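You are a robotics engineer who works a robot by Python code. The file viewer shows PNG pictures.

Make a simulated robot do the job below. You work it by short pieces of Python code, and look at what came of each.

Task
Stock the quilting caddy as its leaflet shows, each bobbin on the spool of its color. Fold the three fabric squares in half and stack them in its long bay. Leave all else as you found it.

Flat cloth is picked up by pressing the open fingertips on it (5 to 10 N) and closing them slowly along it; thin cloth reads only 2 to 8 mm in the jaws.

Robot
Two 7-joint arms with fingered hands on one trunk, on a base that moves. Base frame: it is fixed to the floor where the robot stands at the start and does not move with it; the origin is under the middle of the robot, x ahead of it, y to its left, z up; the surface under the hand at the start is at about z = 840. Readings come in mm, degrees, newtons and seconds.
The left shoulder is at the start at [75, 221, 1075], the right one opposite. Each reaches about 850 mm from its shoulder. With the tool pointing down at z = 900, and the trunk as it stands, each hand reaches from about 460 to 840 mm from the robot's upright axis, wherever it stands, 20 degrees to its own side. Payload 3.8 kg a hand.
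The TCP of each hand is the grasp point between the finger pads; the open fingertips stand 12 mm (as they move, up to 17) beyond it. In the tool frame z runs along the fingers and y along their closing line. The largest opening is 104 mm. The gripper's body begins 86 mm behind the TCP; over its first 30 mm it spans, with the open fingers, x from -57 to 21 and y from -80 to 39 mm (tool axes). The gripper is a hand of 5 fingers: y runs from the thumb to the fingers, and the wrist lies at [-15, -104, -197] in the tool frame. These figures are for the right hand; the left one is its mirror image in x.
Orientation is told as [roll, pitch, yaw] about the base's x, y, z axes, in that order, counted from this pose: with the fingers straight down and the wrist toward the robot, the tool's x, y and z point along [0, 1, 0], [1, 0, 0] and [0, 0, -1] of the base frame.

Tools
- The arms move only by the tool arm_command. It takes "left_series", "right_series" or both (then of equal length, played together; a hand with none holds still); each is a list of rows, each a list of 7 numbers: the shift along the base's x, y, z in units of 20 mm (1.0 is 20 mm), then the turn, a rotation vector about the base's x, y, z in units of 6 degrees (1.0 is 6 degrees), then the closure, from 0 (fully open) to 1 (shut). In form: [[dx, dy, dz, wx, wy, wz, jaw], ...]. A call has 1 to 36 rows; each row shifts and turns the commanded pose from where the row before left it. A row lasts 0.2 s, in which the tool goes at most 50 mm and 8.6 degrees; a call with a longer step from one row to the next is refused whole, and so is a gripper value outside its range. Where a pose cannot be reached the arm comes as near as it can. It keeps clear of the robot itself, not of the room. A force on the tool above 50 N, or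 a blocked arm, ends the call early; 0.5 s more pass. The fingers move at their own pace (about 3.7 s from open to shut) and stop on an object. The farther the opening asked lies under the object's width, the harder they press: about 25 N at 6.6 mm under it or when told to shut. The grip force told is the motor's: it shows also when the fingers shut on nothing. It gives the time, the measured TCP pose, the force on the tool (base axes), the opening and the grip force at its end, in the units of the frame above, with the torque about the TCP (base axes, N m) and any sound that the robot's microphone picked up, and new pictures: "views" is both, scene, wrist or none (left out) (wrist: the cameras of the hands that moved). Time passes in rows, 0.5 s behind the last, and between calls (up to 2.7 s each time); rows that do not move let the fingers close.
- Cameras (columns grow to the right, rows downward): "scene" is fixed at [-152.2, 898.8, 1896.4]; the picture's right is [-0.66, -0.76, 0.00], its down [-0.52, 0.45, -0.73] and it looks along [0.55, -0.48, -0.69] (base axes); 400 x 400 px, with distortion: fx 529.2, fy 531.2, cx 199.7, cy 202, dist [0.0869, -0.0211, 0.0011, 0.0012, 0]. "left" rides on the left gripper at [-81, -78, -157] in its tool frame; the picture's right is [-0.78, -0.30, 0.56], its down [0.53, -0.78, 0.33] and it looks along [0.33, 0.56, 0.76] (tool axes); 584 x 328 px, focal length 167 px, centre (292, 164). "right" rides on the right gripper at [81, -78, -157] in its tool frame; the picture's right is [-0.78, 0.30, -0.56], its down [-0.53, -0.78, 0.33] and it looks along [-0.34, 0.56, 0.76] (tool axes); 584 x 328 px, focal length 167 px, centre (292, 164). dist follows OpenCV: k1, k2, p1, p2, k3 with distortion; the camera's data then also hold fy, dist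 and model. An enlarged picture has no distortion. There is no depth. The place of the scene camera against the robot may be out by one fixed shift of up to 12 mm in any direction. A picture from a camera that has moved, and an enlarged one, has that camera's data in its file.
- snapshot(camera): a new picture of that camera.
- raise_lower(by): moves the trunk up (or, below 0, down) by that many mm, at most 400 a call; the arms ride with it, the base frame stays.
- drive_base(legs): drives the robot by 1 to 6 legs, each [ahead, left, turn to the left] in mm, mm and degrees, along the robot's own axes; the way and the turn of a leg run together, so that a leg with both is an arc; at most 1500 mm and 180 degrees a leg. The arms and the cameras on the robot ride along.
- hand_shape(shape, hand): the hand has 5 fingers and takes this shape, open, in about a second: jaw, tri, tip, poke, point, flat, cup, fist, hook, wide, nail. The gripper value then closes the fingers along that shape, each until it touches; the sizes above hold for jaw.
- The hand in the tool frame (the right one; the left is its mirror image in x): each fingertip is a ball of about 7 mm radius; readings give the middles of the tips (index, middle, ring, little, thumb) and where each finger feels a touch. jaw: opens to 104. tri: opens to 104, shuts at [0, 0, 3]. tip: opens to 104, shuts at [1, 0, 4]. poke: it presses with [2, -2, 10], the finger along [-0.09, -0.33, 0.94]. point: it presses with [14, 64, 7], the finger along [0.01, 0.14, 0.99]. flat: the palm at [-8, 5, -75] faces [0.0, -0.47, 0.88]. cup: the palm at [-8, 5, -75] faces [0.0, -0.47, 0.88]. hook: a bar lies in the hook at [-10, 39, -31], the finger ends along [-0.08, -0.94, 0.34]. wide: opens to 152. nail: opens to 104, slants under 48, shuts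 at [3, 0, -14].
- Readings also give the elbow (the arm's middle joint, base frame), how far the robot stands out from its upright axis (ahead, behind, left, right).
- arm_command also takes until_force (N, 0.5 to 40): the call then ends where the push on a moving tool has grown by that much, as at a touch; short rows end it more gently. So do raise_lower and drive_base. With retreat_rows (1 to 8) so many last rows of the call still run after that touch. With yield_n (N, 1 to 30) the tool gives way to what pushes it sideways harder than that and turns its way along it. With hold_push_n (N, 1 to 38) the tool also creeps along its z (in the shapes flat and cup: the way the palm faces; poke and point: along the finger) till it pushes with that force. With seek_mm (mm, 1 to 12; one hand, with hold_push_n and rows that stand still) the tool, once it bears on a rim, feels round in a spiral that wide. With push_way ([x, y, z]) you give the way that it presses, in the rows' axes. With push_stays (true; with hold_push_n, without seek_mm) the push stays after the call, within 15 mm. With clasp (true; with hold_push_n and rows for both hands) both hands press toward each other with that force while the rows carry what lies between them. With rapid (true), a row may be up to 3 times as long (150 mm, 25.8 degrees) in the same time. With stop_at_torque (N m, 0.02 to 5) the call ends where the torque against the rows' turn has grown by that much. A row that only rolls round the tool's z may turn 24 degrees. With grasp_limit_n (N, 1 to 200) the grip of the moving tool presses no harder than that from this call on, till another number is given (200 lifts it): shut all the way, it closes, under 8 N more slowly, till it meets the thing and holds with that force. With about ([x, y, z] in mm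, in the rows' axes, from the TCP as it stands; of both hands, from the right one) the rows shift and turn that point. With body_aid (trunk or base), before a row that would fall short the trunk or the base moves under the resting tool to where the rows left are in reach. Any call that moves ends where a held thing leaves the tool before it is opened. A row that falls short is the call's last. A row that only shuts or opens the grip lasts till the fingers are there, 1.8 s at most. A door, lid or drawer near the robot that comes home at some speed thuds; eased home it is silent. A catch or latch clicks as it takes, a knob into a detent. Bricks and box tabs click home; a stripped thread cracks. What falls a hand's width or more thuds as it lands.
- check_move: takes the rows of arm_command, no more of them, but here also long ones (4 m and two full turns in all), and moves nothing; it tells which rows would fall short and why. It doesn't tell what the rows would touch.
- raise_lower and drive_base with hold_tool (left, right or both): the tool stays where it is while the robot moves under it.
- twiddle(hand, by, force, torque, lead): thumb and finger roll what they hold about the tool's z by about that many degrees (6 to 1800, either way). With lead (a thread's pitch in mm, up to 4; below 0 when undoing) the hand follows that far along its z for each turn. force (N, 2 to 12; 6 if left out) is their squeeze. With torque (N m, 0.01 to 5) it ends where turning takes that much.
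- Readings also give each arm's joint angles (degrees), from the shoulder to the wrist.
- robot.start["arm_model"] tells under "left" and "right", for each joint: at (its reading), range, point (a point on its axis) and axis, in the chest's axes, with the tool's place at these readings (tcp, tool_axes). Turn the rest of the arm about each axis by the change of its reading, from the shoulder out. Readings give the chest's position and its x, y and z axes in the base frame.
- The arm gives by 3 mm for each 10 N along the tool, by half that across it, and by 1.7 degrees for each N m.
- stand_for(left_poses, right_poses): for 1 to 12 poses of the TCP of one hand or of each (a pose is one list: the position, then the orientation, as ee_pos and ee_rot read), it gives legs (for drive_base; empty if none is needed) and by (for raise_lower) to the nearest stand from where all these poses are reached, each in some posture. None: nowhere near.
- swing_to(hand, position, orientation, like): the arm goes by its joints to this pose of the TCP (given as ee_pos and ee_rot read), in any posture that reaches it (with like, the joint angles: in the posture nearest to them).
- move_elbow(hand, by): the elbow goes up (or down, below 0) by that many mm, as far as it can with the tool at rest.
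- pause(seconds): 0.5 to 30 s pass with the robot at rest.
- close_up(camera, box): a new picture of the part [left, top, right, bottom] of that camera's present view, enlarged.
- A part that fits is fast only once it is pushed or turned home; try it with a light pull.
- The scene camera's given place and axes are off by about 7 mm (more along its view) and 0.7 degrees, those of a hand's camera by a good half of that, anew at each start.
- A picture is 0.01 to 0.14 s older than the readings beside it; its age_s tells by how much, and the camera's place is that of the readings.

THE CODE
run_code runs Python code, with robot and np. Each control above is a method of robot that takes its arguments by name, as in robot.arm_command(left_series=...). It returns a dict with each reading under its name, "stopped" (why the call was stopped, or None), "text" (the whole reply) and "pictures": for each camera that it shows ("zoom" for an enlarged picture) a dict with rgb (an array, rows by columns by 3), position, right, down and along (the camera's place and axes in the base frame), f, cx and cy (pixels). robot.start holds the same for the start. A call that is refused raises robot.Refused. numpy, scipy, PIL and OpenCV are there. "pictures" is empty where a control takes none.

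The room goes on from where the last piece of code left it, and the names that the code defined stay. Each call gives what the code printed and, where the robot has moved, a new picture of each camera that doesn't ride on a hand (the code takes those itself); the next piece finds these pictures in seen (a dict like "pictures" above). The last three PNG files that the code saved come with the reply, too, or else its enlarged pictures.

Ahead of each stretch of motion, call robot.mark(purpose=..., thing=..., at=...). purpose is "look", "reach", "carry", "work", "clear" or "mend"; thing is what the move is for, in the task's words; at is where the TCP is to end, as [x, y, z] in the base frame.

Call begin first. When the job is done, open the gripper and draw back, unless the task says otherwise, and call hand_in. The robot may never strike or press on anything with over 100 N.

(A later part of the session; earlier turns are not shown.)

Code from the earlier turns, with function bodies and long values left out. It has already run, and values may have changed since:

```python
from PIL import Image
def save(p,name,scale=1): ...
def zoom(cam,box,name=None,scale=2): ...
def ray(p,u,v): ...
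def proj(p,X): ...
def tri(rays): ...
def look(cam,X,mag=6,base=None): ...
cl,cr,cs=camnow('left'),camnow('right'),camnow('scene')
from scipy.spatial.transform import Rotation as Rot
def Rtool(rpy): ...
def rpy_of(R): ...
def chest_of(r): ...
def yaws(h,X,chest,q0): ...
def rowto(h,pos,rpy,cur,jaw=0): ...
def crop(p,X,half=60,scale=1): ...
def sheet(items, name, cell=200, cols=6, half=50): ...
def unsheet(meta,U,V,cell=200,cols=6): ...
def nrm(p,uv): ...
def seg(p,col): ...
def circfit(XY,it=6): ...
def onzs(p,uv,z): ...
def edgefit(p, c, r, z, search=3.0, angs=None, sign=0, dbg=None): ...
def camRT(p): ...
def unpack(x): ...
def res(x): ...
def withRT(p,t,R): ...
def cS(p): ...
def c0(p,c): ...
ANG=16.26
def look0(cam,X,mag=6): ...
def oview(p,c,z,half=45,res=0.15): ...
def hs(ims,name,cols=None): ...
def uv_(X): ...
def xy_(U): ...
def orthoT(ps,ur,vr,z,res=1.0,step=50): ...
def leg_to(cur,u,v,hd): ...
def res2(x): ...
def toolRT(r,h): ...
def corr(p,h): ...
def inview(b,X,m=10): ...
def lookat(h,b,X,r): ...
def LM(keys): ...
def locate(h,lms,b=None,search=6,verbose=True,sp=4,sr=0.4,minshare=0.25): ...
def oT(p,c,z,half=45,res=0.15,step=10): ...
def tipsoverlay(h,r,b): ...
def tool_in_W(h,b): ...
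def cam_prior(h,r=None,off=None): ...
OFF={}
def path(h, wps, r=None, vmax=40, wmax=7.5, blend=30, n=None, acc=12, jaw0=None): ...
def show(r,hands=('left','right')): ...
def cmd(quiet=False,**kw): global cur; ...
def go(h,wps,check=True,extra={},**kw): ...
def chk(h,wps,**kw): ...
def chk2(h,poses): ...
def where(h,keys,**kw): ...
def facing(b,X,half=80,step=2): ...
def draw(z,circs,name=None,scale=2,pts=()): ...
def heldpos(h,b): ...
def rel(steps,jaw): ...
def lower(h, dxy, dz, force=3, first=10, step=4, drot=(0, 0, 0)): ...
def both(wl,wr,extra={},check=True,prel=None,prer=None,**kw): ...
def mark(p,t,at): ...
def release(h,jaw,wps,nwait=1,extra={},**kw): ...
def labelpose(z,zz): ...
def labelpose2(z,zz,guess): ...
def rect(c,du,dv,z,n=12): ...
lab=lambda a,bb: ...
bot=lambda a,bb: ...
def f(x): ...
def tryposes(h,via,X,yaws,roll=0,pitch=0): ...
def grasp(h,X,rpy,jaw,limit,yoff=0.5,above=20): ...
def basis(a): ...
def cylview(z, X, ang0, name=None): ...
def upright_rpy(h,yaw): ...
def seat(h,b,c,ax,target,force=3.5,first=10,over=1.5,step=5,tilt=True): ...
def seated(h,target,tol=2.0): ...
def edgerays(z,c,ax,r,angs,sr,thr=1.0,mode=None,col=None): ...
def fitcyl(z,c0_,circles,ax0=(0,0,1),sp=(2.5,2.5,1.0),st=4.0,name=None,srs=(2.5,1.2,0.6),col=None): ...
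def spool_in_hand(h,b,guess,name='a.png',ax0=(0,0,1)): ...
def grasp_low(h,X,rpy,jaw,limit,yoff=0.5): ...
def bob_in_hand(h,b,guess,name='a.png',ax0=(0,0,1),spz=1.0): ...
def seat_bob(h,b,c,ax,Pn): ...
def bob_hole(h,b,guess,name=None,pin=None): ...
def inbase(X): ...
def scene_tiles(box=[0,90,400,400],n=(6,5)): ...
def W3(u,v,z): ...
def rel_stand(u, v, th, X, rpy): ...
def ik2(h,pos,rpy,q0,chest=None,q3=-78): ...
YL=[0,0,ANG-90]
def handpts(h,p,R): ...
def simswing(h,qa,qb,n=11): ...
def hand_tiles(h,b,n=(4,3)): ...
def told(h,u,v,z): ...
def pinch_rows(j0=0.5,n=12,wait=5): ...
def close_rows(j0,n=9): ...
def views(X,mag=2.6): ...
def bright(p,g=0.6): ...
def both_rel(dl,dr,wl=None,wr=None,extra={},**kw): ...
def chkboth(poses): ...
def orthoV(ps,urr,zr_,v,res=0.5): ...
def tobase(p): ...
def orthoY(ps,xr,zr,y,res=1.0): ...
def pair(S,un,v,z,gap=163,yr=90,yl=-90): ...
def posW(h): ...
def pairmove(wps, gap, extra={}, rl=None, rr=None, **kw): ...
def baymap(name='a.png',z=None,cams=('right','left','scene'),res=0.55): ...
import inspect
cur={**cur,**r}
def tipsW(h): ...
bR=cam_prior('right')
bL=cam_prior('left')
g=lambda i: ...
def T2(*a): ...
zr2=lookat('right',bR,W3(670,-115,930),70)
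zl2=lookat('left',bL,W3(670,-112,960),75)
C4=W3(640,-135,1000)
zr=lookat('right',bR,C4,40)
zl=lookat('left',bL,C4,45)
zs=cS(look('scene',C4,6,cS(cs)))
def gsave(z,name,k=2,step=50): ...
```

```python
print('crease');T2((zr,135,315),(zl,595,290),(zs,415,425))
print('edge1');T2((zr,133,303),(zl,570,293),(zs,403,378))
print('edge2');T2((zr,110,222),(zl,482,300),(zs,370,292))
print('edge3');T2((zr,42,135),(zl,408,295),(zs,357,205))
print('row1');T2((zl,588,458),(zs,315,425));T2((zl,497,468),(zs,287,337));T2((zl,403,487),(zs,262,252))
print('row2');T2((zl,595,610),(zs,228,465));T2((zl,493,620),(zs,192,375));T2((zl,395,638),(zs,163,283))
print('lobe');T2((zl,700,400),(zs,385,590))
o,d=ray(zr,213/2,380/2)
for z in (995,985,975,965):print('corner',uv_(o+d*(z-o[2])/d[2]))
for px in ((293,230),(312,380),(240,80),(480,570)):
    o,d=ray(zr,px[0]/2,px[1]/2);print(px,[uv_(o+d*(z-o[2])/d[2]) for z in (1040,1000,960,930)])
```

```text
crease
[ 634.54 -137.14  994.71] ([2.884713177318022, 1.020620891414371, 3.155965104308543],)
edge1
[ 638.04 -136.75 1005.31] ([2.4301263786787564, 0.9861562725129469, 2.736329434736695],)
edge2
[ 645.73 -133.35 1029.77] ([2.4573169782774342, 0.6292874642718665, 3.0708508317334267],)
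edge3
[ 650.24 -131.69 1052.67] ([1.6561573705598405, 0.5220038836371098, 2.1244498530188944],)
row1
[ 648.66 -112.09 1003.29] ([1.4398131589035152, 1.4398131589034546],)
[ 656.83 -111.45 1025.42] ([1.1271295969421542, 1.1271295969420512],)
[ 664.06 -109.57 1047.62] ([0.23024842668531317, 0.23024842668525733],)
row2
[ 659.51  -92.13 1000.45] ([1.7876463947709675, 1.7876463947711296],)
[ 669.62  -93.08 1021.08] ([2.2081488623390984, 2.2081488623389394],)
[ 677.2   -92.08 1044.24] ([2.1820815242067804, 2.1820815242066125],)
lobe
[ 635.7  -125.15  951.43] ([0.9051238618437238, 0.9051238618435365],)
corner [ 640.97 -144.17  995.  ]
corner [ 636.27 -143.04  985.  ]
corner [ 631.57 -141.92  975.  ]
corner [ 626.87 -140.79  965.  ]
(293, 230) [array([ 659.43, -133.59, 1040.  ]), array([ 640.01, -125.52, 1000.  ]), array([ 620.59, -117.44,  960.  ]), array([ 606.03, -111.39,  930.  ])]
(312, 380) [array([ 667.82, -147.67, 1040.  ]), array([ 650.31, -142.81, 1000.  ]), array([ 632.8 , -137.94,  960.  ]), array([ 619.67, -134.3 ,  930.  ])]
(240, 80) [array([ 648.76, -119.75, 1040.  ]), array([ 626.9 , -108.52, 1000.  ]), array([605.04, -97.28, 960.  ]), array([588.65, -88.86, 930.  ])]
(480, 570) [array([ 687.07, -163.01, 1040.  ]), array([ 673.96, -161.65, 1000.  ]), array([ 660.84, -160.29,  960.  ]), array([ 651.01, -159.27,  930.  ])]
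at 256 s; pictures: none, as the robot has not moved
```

```python
def Rside(head,tilt,mirror=False):
    # fingers point toward heading (table axes), tilt from straight down; index side up
    a=np.radians(head);t=np.radians(tilt);hz=np.array([np.cos(a),np.sin(a),0]);up=np.array([0,0,1.])
    z=np.sin(t)*hz-np.cos(t)*up;x=np.cos(t)*hz+np.sin(t)*up
    if mirror:x=-x
    y=np.cross(z,x);return np.array([xy_(x),xy_(y),xy_(z)]).T
print(rpy_of(Rside(90,0)),rpy_of(Rside(96,75)),rpy_of(Rside(180,0)))
Rg=list(rpy_of(Rside(96,72)));Rm=list(rpy_of(Rside(125,35)))
wr=[(told('right',835,-215,1045),Rm,0.55),(told('right',740,-235,1030),Rg,0.6),(told('right',703,-200,1025),Rg,0.6)]
wl=[(told('left',670,-112,1161),YL,1.0),(told('left',672,-112,1161),[0,0,ANG-85],1.0),(told('left',708,-112,1161),[0,0,ANG-60],1.0)]
R_=path('right',wr,vmax=30,acc=8);n=len(R_);print(n)
L=rel([(0,0,0)]*4,1.0)+path('left',wl[2:],n=n-4,vmax=10,acc=2)
o=robot.check_move(left_series=L,right_series=R_);print(o['text'])
```

```text
[ 0.    0.   16.26] [75.    0.   22.26] [  0.     0.   106.26]
19
every row is in reach
left fingertips at the last pose, as now bent (base frame): [[704.0, 86.0, 1160.0], [719.0, 96.0, 1160.0], [726.0, 111.0, 1163.0], [738.0, 122.0, 1176.0], [705.0, 97.0, 1161.0]]
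right fingertips at the last pose, as now bent (base frame): [[768.0, 24.0, 1027.0], [770.0, 19.0, 1011.0], [775.0, 11.0, 996.0], [783.0, -3.0, 986.0], [697.0, -8.0, 1021.0]]
at 256 s; pictures: scene
```

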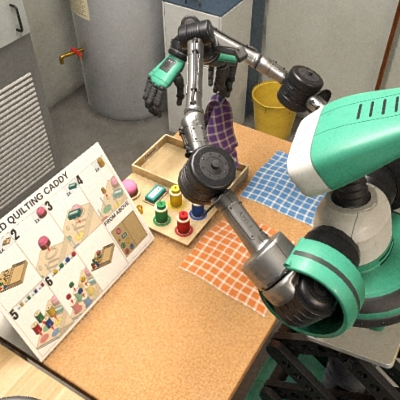

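```python
mark('mend','purple fabric square',W3(703,-200,1025))
r=cmd(left_series=L,right_series=R_)
print(posW('left'),posW('right'))
views(W3(700,-130,1020),3)
```

```text
t 259.9 stopped None {}
  left [707.0, 91.8, 1164.3] [0.2, -0.3, -43.7] F [0.3, 0.1, 0.2] open 0.0 grip 20.4 elbow [408.0, 376.9, 1245.0] q [138.6, -3.2, -90.6, 53.8, 120.0, -70.7, 1.8]
  right [735.4, 3.9, 1023.0] [71.9, 0.1, 22.3] F [0.2, -0.4, 0.1] open 43.2 grip 0.1 elbow [408.1, -339.9, 1074.0] q [79.9, 89.1, -67.5, 100.5, 160.4, -47.7, 1.7]
  * left joints allow a turn about the tool's z of: [30.0, -50.0]
  * right joints allow a turn about the tool's z of: [120.0, 0.0]
[ 707.49 -111.81 1161.61] [ 702.57 -200.41 1024.58]
at 260 s; pictures: scene, a.png, b.png
```

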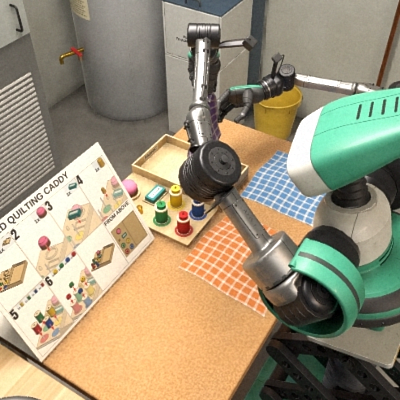

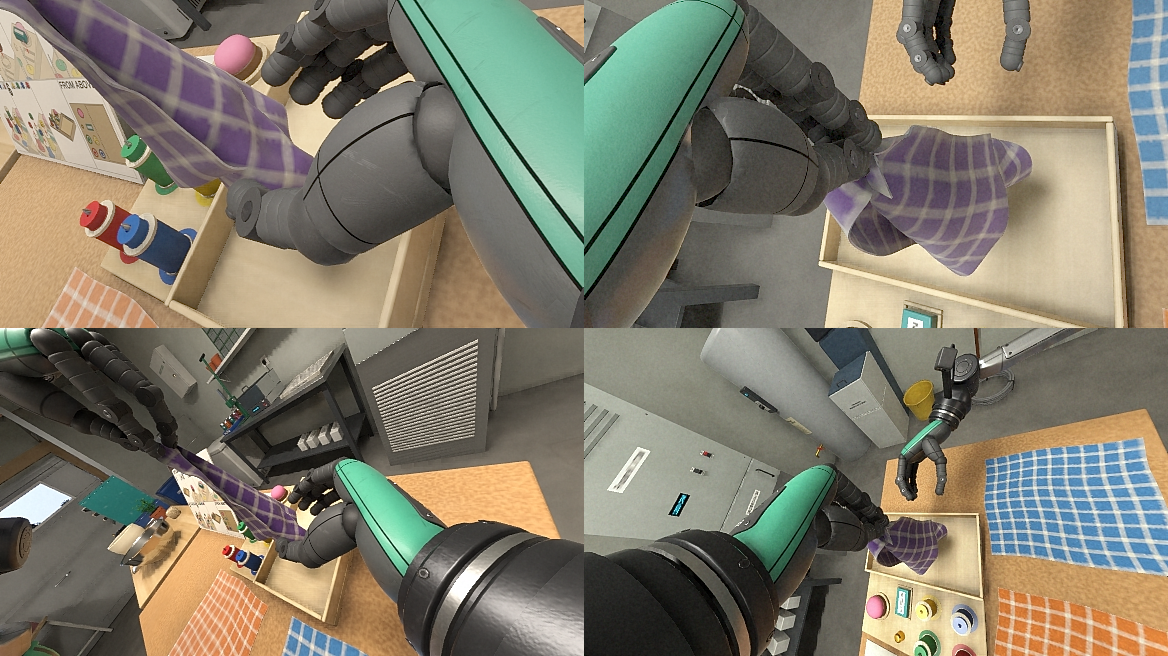

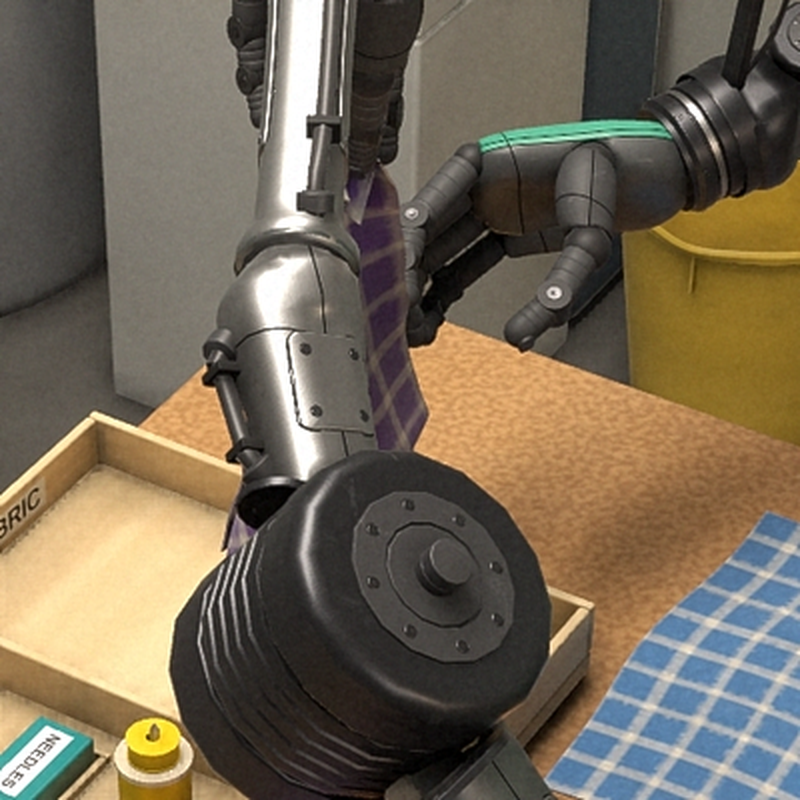

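```python
bR=cam_prior('right');bL=cam_prior('left')
C4=W3(695,-140,1010)
zr=lookat('right',bR,C4,45);zl=lookat('left',bL,W3(698,-165,1015),65)
gsave(zr,'a.png');gsave(zl,'b.png')
zr3=lookat('right',bR,W3(700,-120,1040),110);gsave(zr3,'c.png')
print(tipsW('right'),uv_(np.array(bR['position'])),uv_(np.array(bL['position'])))
for X in tipsW('right'): print(proj(zl,xy_(X)[None])*2,proj(zr,xy_(X)[None])*2)
```

```text
[[ 729.66 -191.24 1028.9 ]
 [ 730.01 -196.64 1013.63]
 [ 733.24 -204.69  997.1 ]
 [ 735.27 -222.1   987.26]
 [ 674.01 -200.37 1023.96]] [ 635.48 -332.24 1148.5 ] [ 594.98  -86.38 1325.1 ]
[[395.13 173.42]] [[885.48 -18.39]]
[[422.82 171.97]] [[992.54  53.91]]
[[439.38 162.22]] [[1125.35  108.93]]
[[451.6  107.81]] [[1292.55  142.38]]
[[671.16 123.76]] [[766.62 461.9 ]]
at 260 s; pictures: a.png, b.png, c.png
```

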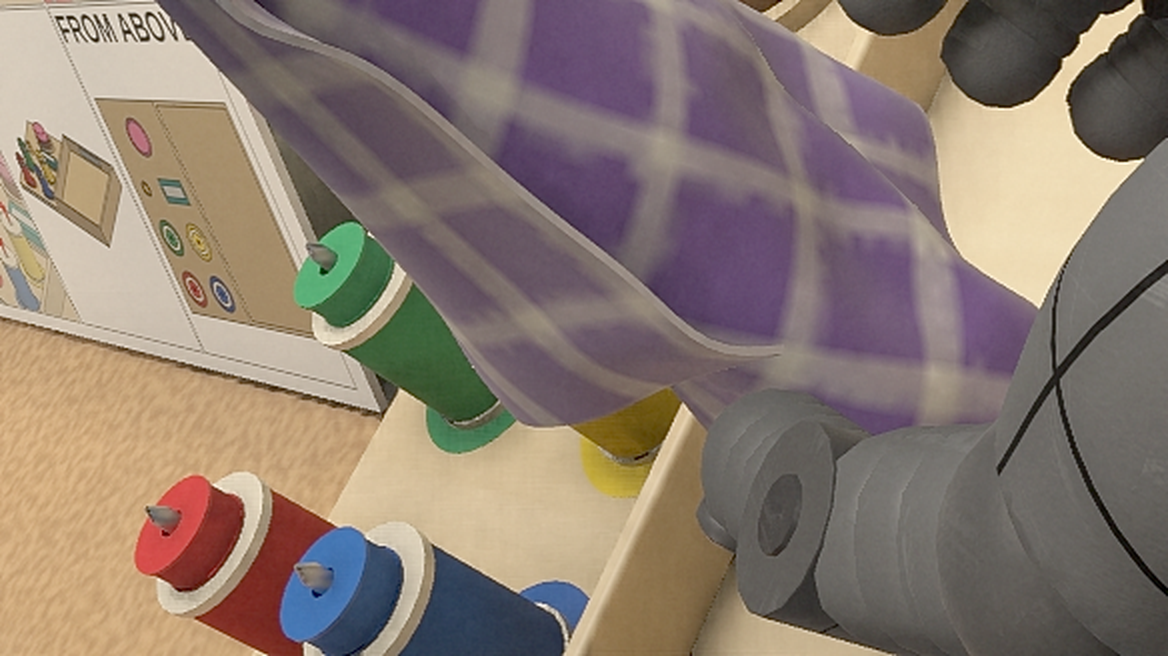

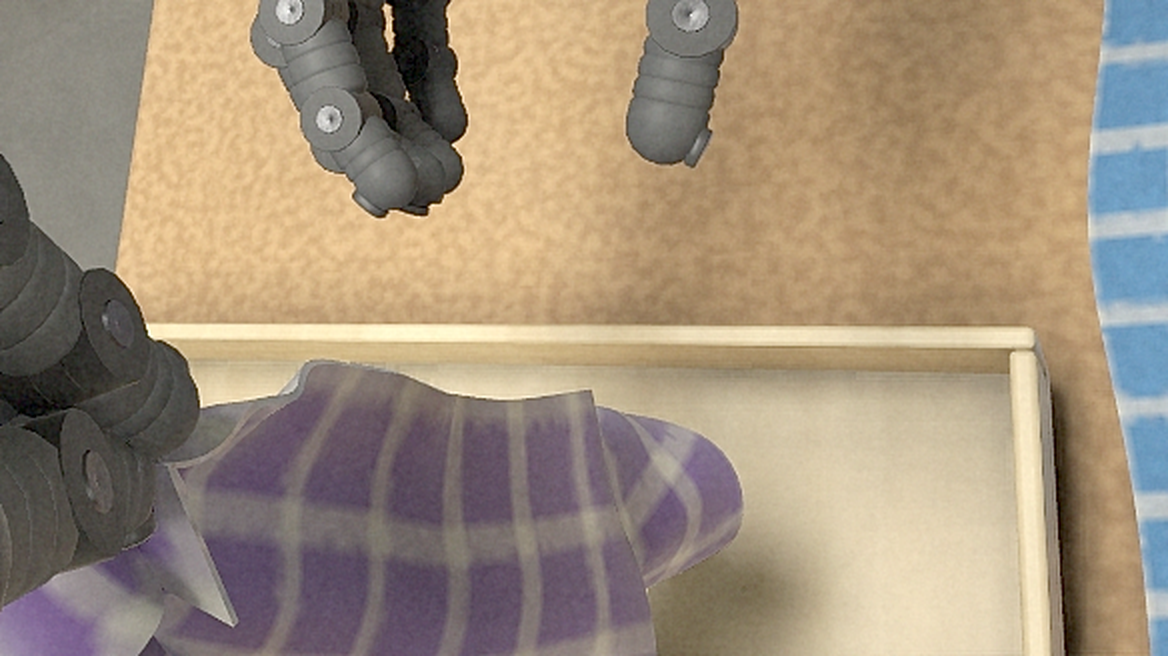

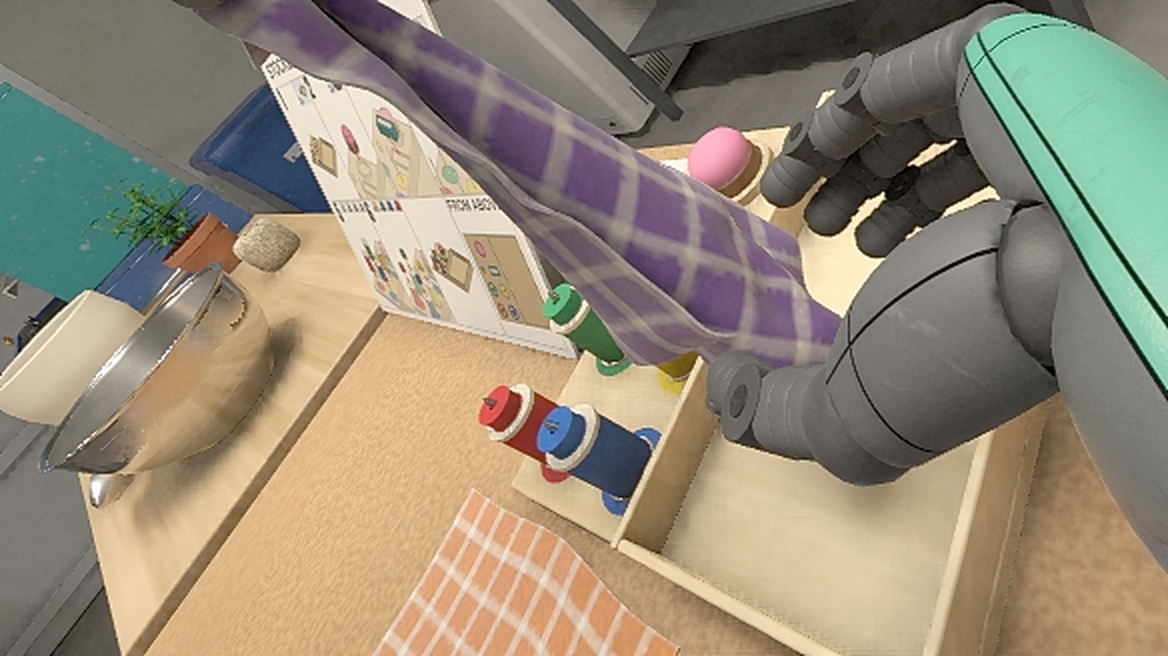

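```python
def polymatch(pa,A,pb,B):
    B=np.array(B,float);s=np.r_[0,np.cumsum(np.linalg.norm(np.diff(B,axis=0),axis=1))];ss=np.linspace(0,s[-1],200)
    Bd=np.c_[np.interp(ss,s,B[:,0]),np.interp(ss,s,B[:,1])]
    for a in A:
        o=[tri([ray(pa,a[0]/2,a[1]/2),ray(pb,b[0]/2,b[1]/2)]) for b in Bd];k=int(np.argmin([x[1][0] for x in o]))
        print(a,Bd[k].round(),uv_(o[k][0]).round(1),round(o[k][1][0],1))
polymatch(zr,[(380,70),(450,125),(540,205),(620,272),(690,335),(730,350),(780,352)],zl,[(310,362),(360,365),(410,378),(460,396),(515,400),(570,393),(592,390)])
for a in((940,385),(800,370),(935,225),(800,200)):
    print(a,end=' ');T2((zr,*a),(zl,665,470))
for a in((665,150),(800,200),(935,225),(800,370),(940,385),(490,110),(630,270)):
    o,d=ray(zr,a[0]/2,a[1]/2);print(a,[uv_(o+d*t).round() for t in(240,255,270,285)])
```

```text
(380, 70) [466. 396.] [ 702.1 -139.3 1051.5] 0.0
(450, 125) [490. 398.] [ 701.5 -141.2 1040.4] 0.0
(540, 205) [529. 398.] [ 699.4 -144.4 1025.2] 0.0
(620, 272) [560. 394.] [ 697.6 -148.  1011.8] 0.1
(690, 335) [589. 390.] [ 695.7 -151.4  999.5] 0.0
(730, 350) [592. 390.] [ 697.  -152.8  993.3] 0.0
(780, 352) [585. 391.] [ 700.7 -154.   986.1] 0.1
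(940, 385) [ 705.1  -145.96  944.04] ([10.327977132359537, 10.327977132359315],)
(800, 370) [ 696.61 -141.75  968.5 ] ([8.264161561508818, 8.264161561508656],)
(935, 225) [ 711.84 -147.44  960.42] ([21.450529636723676, 21.450529636723587],)
(800, 200) [ 704.13 -143.18  983.08] ([19.601754288972472, 19.601754288972554],)
(665, 150) [array([ 714., -149., 1015.]), array([ 719., -137., 1007.]), array([ 724., -126.,  998.]), array([ 729., -115.,  990.])]
(800, 200) [array([ 716., -161., 1001.]), array([ 721., -151.,  991.]), array([ 726., -140.,  982.]), array([ 731., -129.,  973.])]
(935, 225) [array([ 720., -174.,  989.]), array([ 725., -164.,  979.]), array([ 731., -155.,  969.]), array([ 736., -145.,  959.])]
(800, 370) [array([ 697., -163.,  990.]), array([ 701., -152.,  980.]), array([ 705., -142.,  970.]), array([ 709., -131.,  960.])]
(940, 385) [array([ 702., -176.,  979.]), array([ 707., -167.,  968.]), array([ 711., -157.,  957.]), array([ 715., -147.,  947.])]
(490, 110) [array([ 708., -135., 1033.]), array([ 713., -123., 1026.]), array([ 718., -110., 1018.]), array([ 722.,  -98., 1011.])]
(630, 270) [array([ 699., -147., 1010.]), array([ 703., -135., 1001.]), array([ 707., -124.,  992.]), array([ 711., -112.,  984.])]
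at 260 s; pictures: none, as the robot has not moved
```

```python
mark('mend','purple fabric square',W3(695,-141,1011))
r=go('right',[(told('right',697,-170,1018),Rg,0.78),(told('right',695,-141,1011),Rg,0.78)],vmax=12,acc=4,blend=10)
print(tipsW('right'))
bR=cam_prior('right');bL=cam_prior('left')
zr=lookat('right',bR,W3(695,-140,1010),35);zl=lookat('left',bL,W3(698,-145,1015),50)
gsave(zr,'a.png');gsave(zl,'b.png')
```

```text
t 262.4 stopped None {}
  right [711.6, 59.6, 1009.6] [71.9, 0.0, 22.4] F [0.4, -0.3, -0.2] open 22.5 grip 0.1 elbow [412.0, -338.1, 1069.9] q [77.9, 87.9, -67.5, 110.0, 157.1, -37.3, 4.8]
  * right joints allow a turn about the tool's z of: [140.0, 0.0]
[[ 713.91 -132.63 1015.45]
 [ 713.87 -138.87  999.7 ]
 [ 714.44 -145.98  984.35]
 [ 718.5  -162.24  975.05]
 [ 675.42 -139.48 1010.76]]
at 263 s; pictures: scene, a.png, b.png
```

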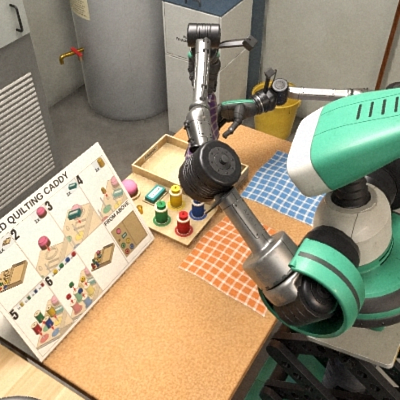

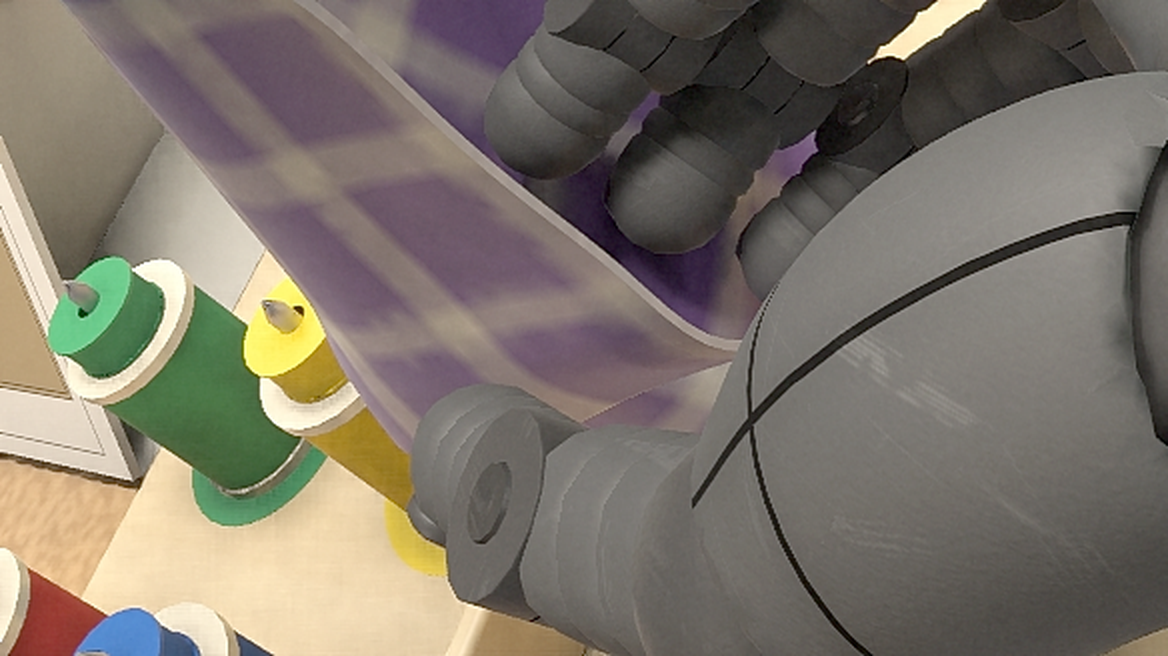

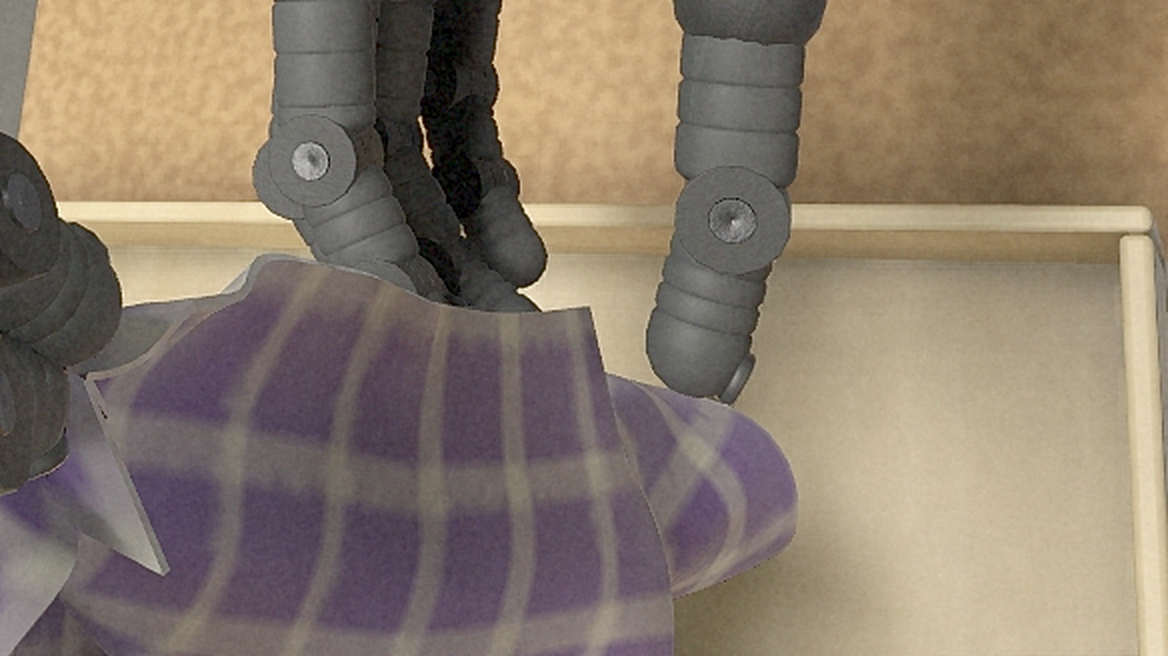

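```python
d=xy_([-0.3,4.0,-0.5])
rows=rel([d],0.85)+rel([(0,0,0)]*3,1.0)
r=cmd(right_series=rows)
print(tipsW('right'))
bR=cam_prior('right');bL=cam_prior('left')
zr=lookat('right',bR,W3(695,-140,1010),35);zl=lookat('left',bL,W3(698,-145,1015),50)
gsave(zr,'a.png');gsave(zl,'b.png')
```

```text
t 265.7 stopped None {}
  right [710.3, 62.8, 1009.3] [71.9, 0.0, 22.4] F [0.2, -0.4, -0.1] open 0.0 grip 19.9 elbow [413.0, -338.0, 1070.0] q [77.9, 87.7, -67.5, 110.5, 156.6, -36.7, 5.2]
  * left_mean force: [0.24, 0.06, -0.08]
  * right_mean force: [0.17, -0.37, 0.11]
  * right joints allow a turn about the tool's z of: [150.0, 0.0]
[[ 696.96 -130.13 1016.14]
 [ 695.35 -136.65  998.11]
 [ 696.2  -144.62  983.58]
 [ 698.46 -160.93  974.75]
 [ 689.66 -134.28 1010.08]]
at 267 s; pictures: scene, a.png, b.png
```

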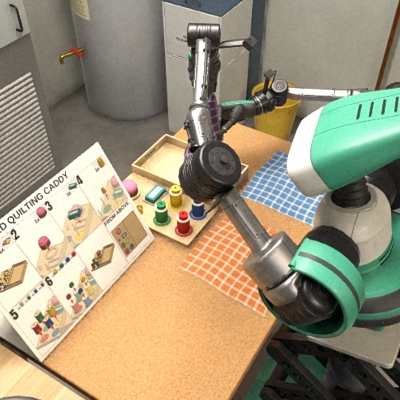

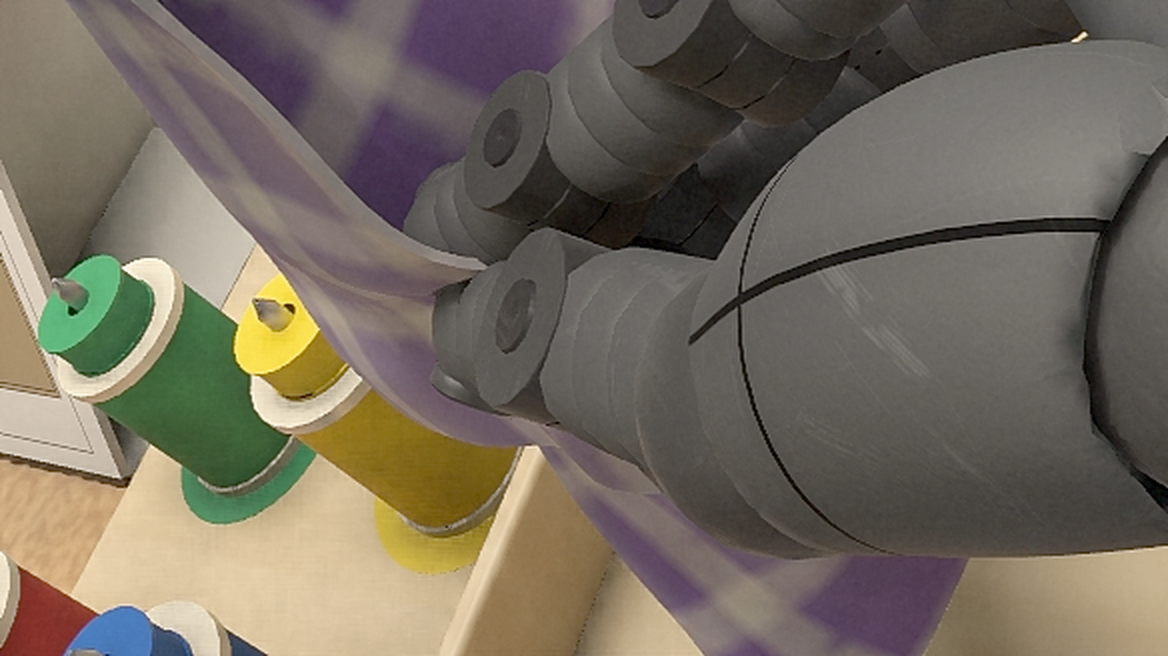

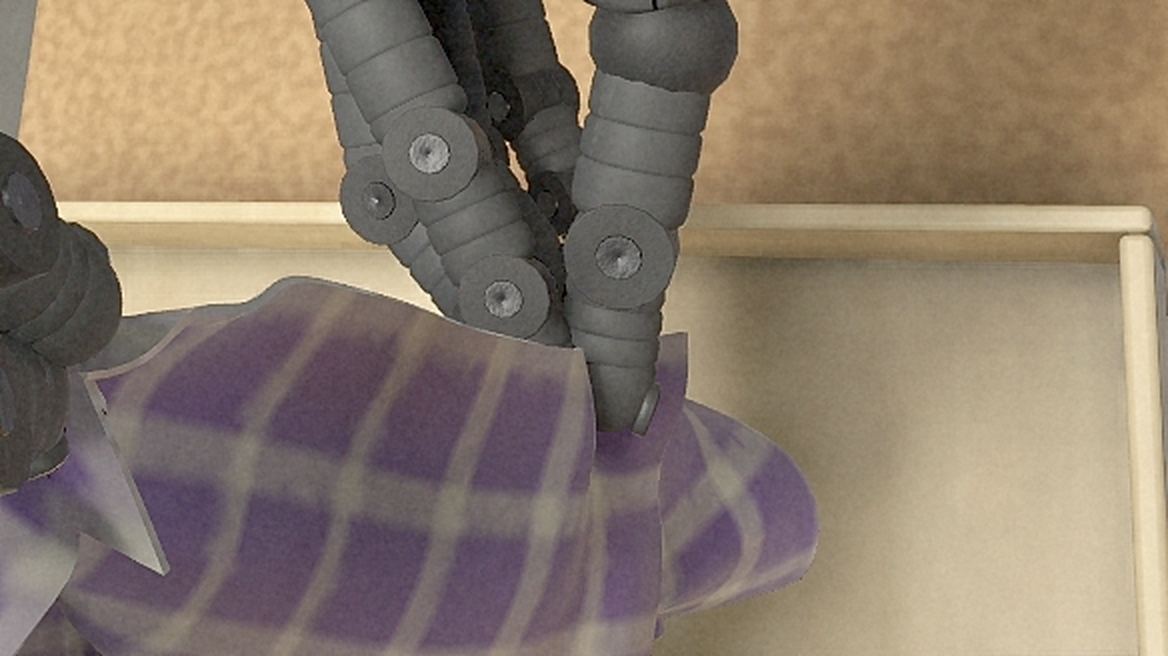

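```python
def simrows(h,rows,r=None):
    p,R=toolRT(r or cur,h);out=[(p.copy(),R.copy())]
    for w in rows:
        p=p+20*np.array(w[:3]);R=Rot.from_rotvec(np.radians(6*np.array(w[3:6]))).as_matrix()@R;out.append((p.copy(),R.copy()))
    return out
def blobs(h,p,R):
    m=1 if h=='right' else -1
    B=[((0,0,0),12),((-35,10,-5),14),((-15,35,-40),30),((0,-35,-45),18),((-18,10,-85),40),((-18,-35,-115),42),((-15,-70,-155),38),((-15,-104,-197),48),((81,-78,-157),25),((45,-90,-175),15)]
    return [(p+OFF[h]+R@np.array([m*c[0],c[1],c[2]]),rad) for c,rad in B]
def clear2(L,R_):
    out=[]
    for (pl,Rl),(pr,Rr) in zip(simrows('left',L),simrows('right',R_)):
        d=min(np.linalg.norm(a-b)-ra-rb for a,ra in blobs('left',pl,Rl) for b,rb in blobs('right',pr,Rr))
        tl=pl+OFF['left']+Rl@[0,0,8];tr=pr+OFF['right']+Rr@[0,0,4]
        out.append((round(d),round(np.linalg.norm(tl-tr))))
    return out
def Rlean(yaw,lean):
    # rel yaw, then wrist leaned toward the robot (fingers swing ahead)
    return list(rpy_of(Rot.from_rotvec(-np.radians(lean)*xy_([0,1,0])).as_matrix()@Rtool([0,0,ANG+yaw])))
wr=[(told('right',700,-180,1062),list(rpy_of(Rside(98,52))),1.0),(told('right',722,-195,1135),list(rpy_of(Rside(110,18))),1.0)]
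wl=[(told('left',710,-92,1150),[0,0,ANG-62],1.0),(told('left',705,-70,1105),[0,0,ANG-66],1.0)]
R_=path('right',wr,vmax=20,acc=4,wmax=6);n=len(R_);L=path('left',wl,n=n,vmax=20,acc=4)
print(n,clear2(L,R_));print(robot.check_move(left_series=L,right_series=R_)['text'][:200])
for ln in (0,30):
  for z in (1170,1190):
    print(ln,z,end=' ');chk2('right',[(wr[1][0],wr[1][1]),(told('right',790,-120,z),Rlean(80,ln))])
for hd in (-90,-110,-70):
    print(hd,end=' ');chk2('left',[(wl[1][0],wl[1][1]),(told('left',640,-40,1060),Rlean(-90,35)),(told('left',670,-110,990),Rlean(hd,65))])
```

```text
15 [(125, 146), (124, 144), (120, 140), (115, 134), (110, 127), (99, 119), (87, 113), (76, 109), (67, 107), (59, 107), (55, 110), (53, 115), (55, 121), (57, 125), (58, 128), (58, 130)]
every row is in reach
left fingertips at the last pose, as now bent (base frame): [[688.0, 126.0, 1104.0], [705.0, 135.0, 1104.0], [714.0, 149.0, 1107.0], [726.0, 159.0, 1120.0], [691.0, 138.0, 1105.0
0 1170 every row is in reach
0 1190 every row is in reach
30 1170 every row is in reach
30 1190 every row is in reach
-90 every row is in reach
-110 every row is in reach
-70 every row is in reach
at 267 s; pictures: scene
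```

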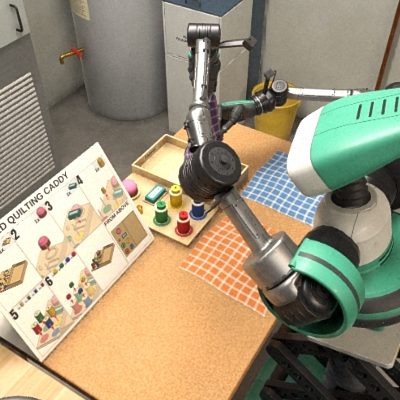

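```python
mark('mend','purple fabric square',W3(722,-195,1135))
r=cmd(left_series=L,right_series=R_)
print(posW('left'),posW('right'))
views(W3(710,-130,1020),3)
```

```text
t 270.3 stopped None {}
  left [693.5, 131.8, 1108.0] [0.2, 0.0, -49.5] F [0.1, 0.4, 0.3] open 0.0 grip 20.2 elbow [406.0, 441.8, 1224.9] q [133.8, 9.1, -92.1, 71.6, 118.7, -64.8, -1.0]
  right [752.8, 15.0, 1133.5] [18.0, 0.0, 36.1] F [-0.1, 0.1, -0.3] open 0.0 grip 19.9 elbow [506.0, -268.0, 1116.1] q [112.8, 63.5, -61.4, 88.8, 103.7, -87.7, 17.2]
  * left joints allow a turn about the tool's z of: [50.0, -90.0]
  * right joints allow a turn about the tool's z of: [120.0, -80.0]
[ 705.73  -69.63 1105.31] [ 722.38 -194.62 1135.08]
at 273 s; pictures: scene, a.png, b.png
```

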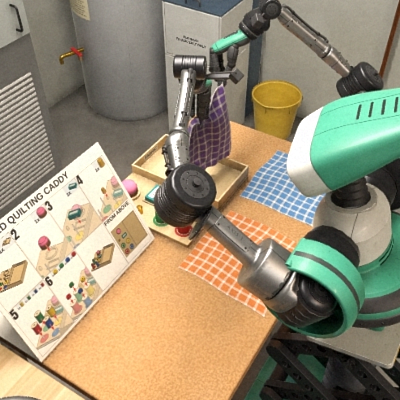

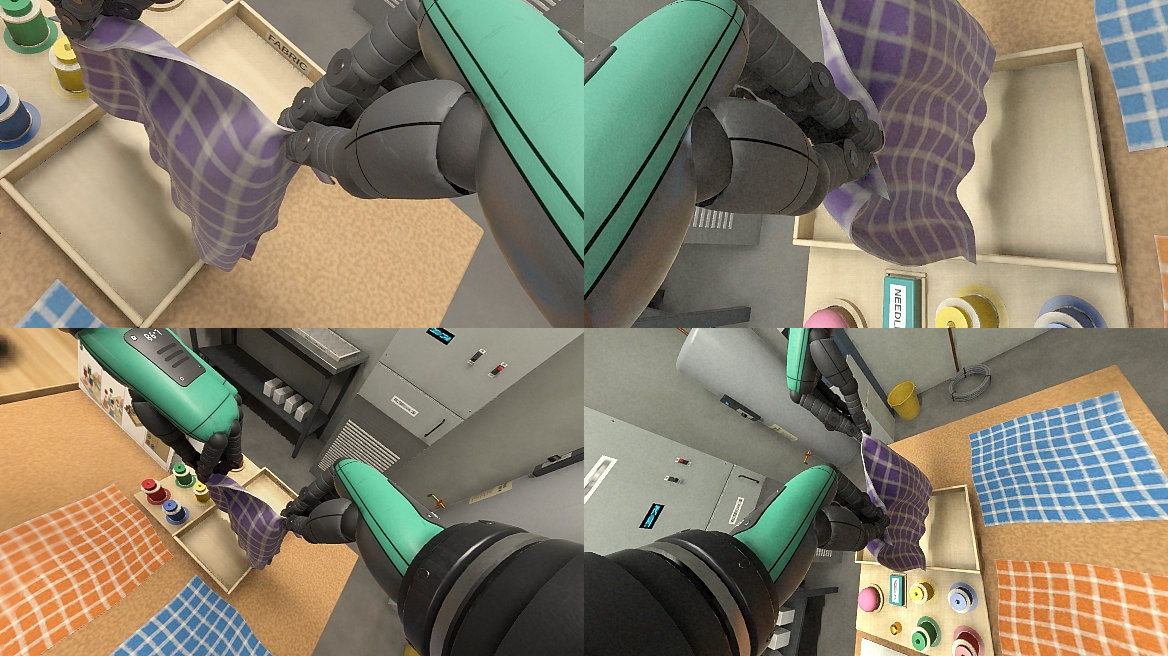

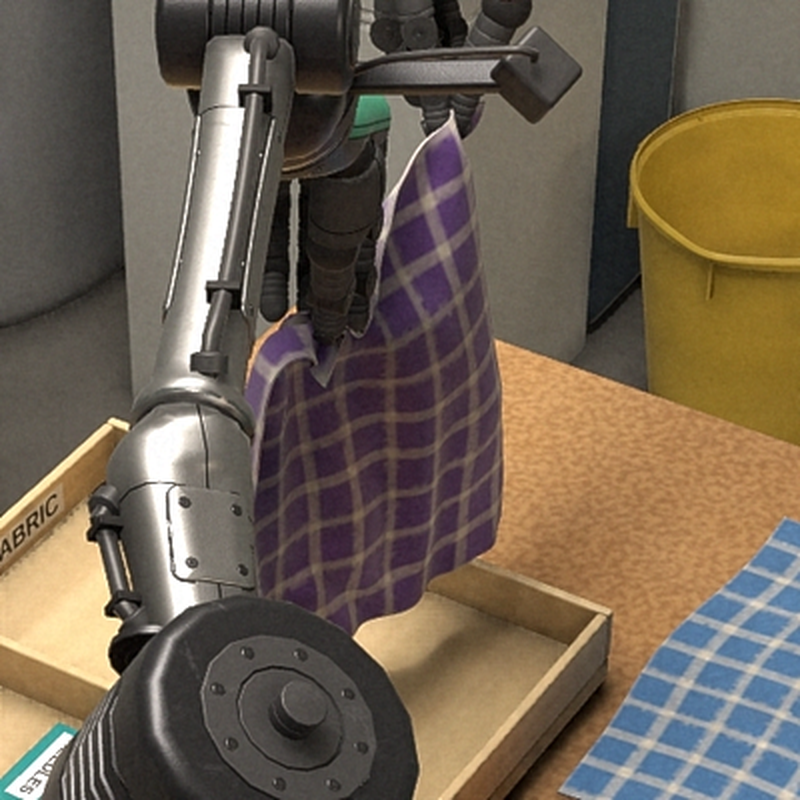

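```python
bR=cam_prior('right');bL=cam_prior('left')
zr=lookat('right',bR,W3(710,-120,950),120);zl=lookat('left',bL,W3(715,-120,950),125);zs=cS(look('scene',W3(710,-120,990),3.5,cS(cs)))
gsave(zr,'a.png');gsave(zl,'b.png');gsave(zs,'c.png')
```

```text
at 273 s; pictures: a.png, b.png, c.png
```

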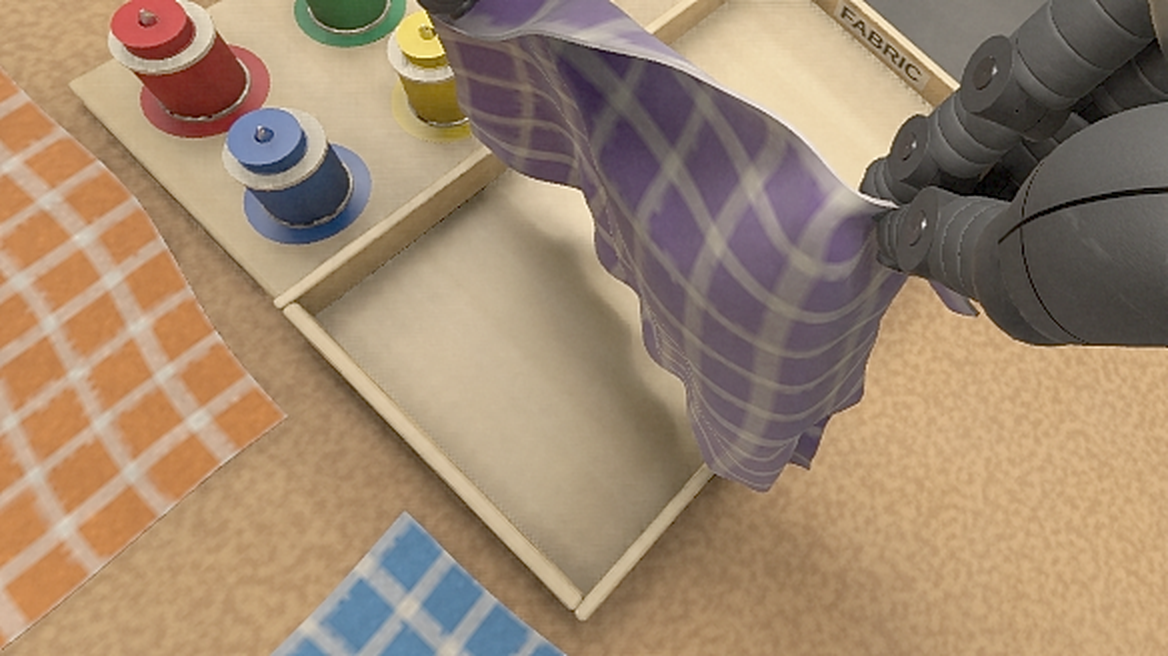

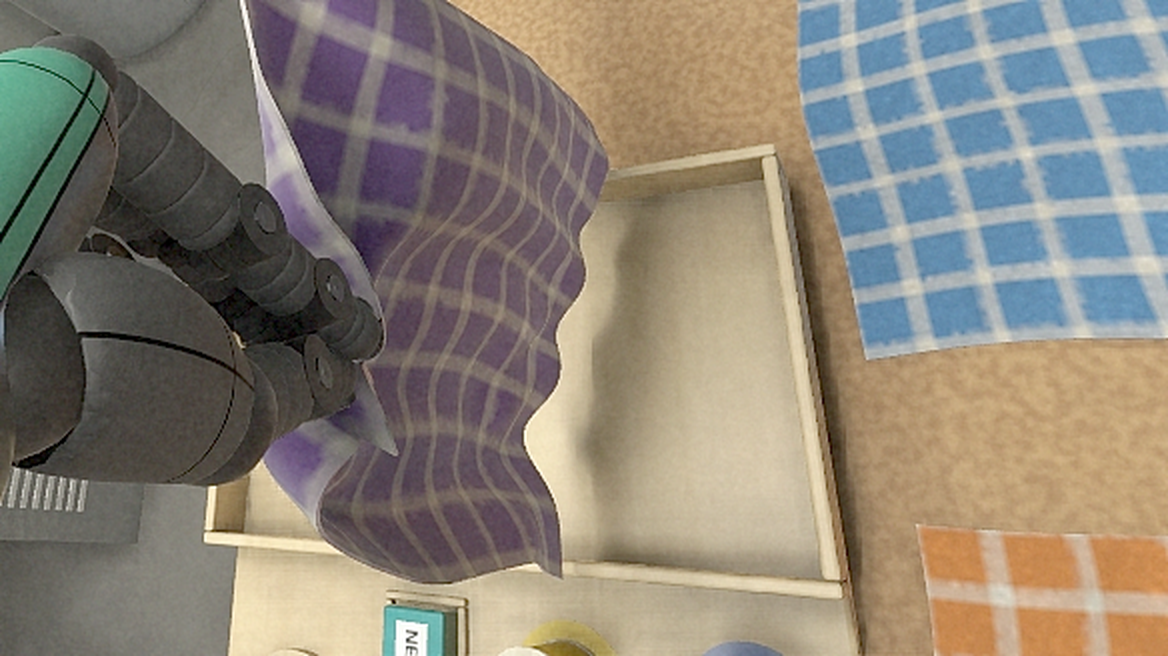

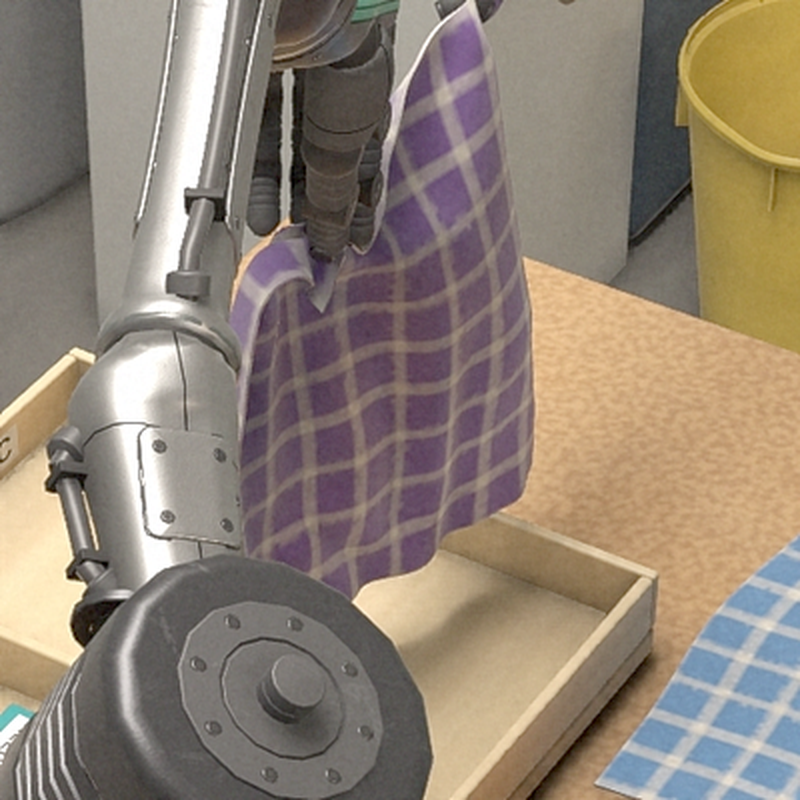

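```python
RH=Rlean(78,38)
wr=[(told('right',775,-162,1168),Rlean(50,18),1.0),(told('right',797,-114,1192),RH,1.0)]
wl=[(told('left',706,-74,1100),[0,0,ANG-80],1.0)]
R_=path('right',wr,vmax=20,acc=5,wmax=6.5);n=len(R_);L=path('left',wl,n=n,vmax=20,acc=5)
print(n,clear2(L,R_))
e=simrows('left',L)[-1];r0={'left_ee_pos':e[0],'left_ee_rot':rpy_of(e[1])}
L2=rel([(0,0,0)]*3,0.55)+path('left',[(told('left',668,-45,1095),Rlean(-88,12),0.55),(told('left',625,-70,1030),Rlean(-90,55),0.55)],r=r0,jaw0=0.55,vmax=25,acc=7)
L+=L2;R_+=rel([(0,0,0)]*len(L2),1.0)
print(len(L),clear2(L,R_)[n:]);print(robot.check_move(left_series=L,right_series=R_)['text'][:200])
```

```text
17 [(58, 129), (58, 129), (55, 128), (51, 127), (47, 127), (42, 126), (39, 127), (37, 128), (35, 130), (31, 132), (26, 133), (21, 133), (17, 134), (14, 135), (13, 137), (12, 139), (13, 140), (13, 140)]
32 [(13, 140), (13, 140), (13, 140), (13, 140), (16, 143), (25, 150), (39, 162), (58, 177), (78, 188), (84, 197), (90, 207), (100, 216), (113, 226), (123, 233), (130, 237), (132, 238)]
every row is in reach
left fingertips at the last pose, as now bent (base frame): [[615.0, 108.0, 1024.0], [626.0, 106.0, 1039.0], [631.0, 113.0, 1054.0], [630.0, 112.0, 1075.0], [618.0, 115.0, 1033.0
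at 273 s; pictures: scene
```

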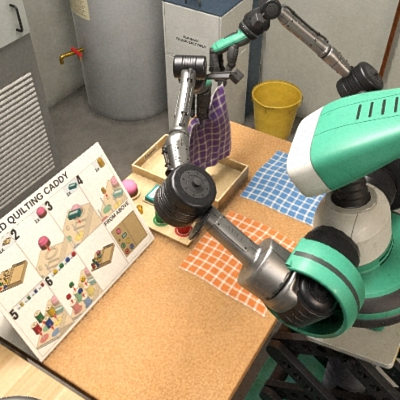

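```python
wr=[(told('right',778,-172,1172),Rlean(50,16),1.0),(told('right',803,-126,1198),RH,1.0)]
wl=[(told('left',722,-88,1098),Rlean(-85,32),1.0)]
R_=path('right',wr,vmax=20,acc=5,wmax=6.5);n=len(R_);L=path('left',wl,n=n,vmax=20,acc=5)
print(n,clear2(L,R_))
e=simrows('left',L)[-1];r0={'left_ee_pos':e[0],'left_ee_rot':rpy_of(e[1])}
L2=rel([(0,0,0)]*3,0.55)+path('left',[(told('left',675,-72,1085),Rlean(-88,40),0.55),(told('left',632,-90,1030),Rlean(-90,58),0.55)],r=r0,jaw0=0.55,vmax=25,acc=7)
L+=L2;R_+=rel([(0,0,0)]*len(L2),1.0)
print(len(L),clear2(L,R_)[n:]);print(robot.check_move(left_series=L,right_series=R_)['text'][:200])
c=clear2(L,R_)
if min(x[0] for x in c)>28 and max(x[1] for x in c[:n+1])<143:
    mark('mend','purple fabric square',W3(803,-126,1198))
    r=cmd(left_series=L,right_series=R_)
    print(posW('left'),posW('right'))
    views(W3(770,-120,1030),3)
```

```text
16 [(58, 129), (57, 129), (55, 129), (51, 128), (46, 127), (41, 127), (39, 128), (39, 130), (40, 131), (41, 132), (42, 132), (43, 131), (42, 132), (42, 133), (43, 134), (44, 135), (44, 136)]
28 [(44, 136), (44, 136), (44, 136), (44, 136), (47, 138), (57, 146), (73, 159), (80, 178), (93, 197), (110, 215), (124, 229), (134, 237), (137, 240)]
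every row is in reach
left fingertips at the last pose, as now bent (base frame): [[628.0, 90.0, 1025.0], [638.0, 88.0, 1040.0], [642.0, 95.0, 1055.0], [640.0, 94.0, 1076.0], [630.0, 97.0, 1034.0]]
ri
t 280.3 stopped None {}
  left [627.8, 90.7, 1032.5] [57.9, -0.1, -73.8] F [0.0, 1.2, 0.1] open 45.6 grip 0.0 elbow [374.0, 447.2, 1264.0] q [144.1, 11.7, -104.7, 121.9, 48.3, -50.6, 31.0]
  right [811.1, 103.5, 1195.7] [-37.3, -7.4, 96.8] F [0.2, -0.4, -0.1] open 0.0 grip 20.1 elbow [546.1, -208.1, 1128.0] q [112.2, 49.0, -55.5, 82.5, 99.1, -75.9, -53.0]
  * left joints allow a turn about the tool's z of: [140.0, -80.0]
  * right joints allow a turn about the tool's z of: [220.0, -110.0]
[ 631.15  -90.69 1029.81] [ 803.13 -125.99 1197.28]
at 283 s; pictures: scene, a.png, b.png
```

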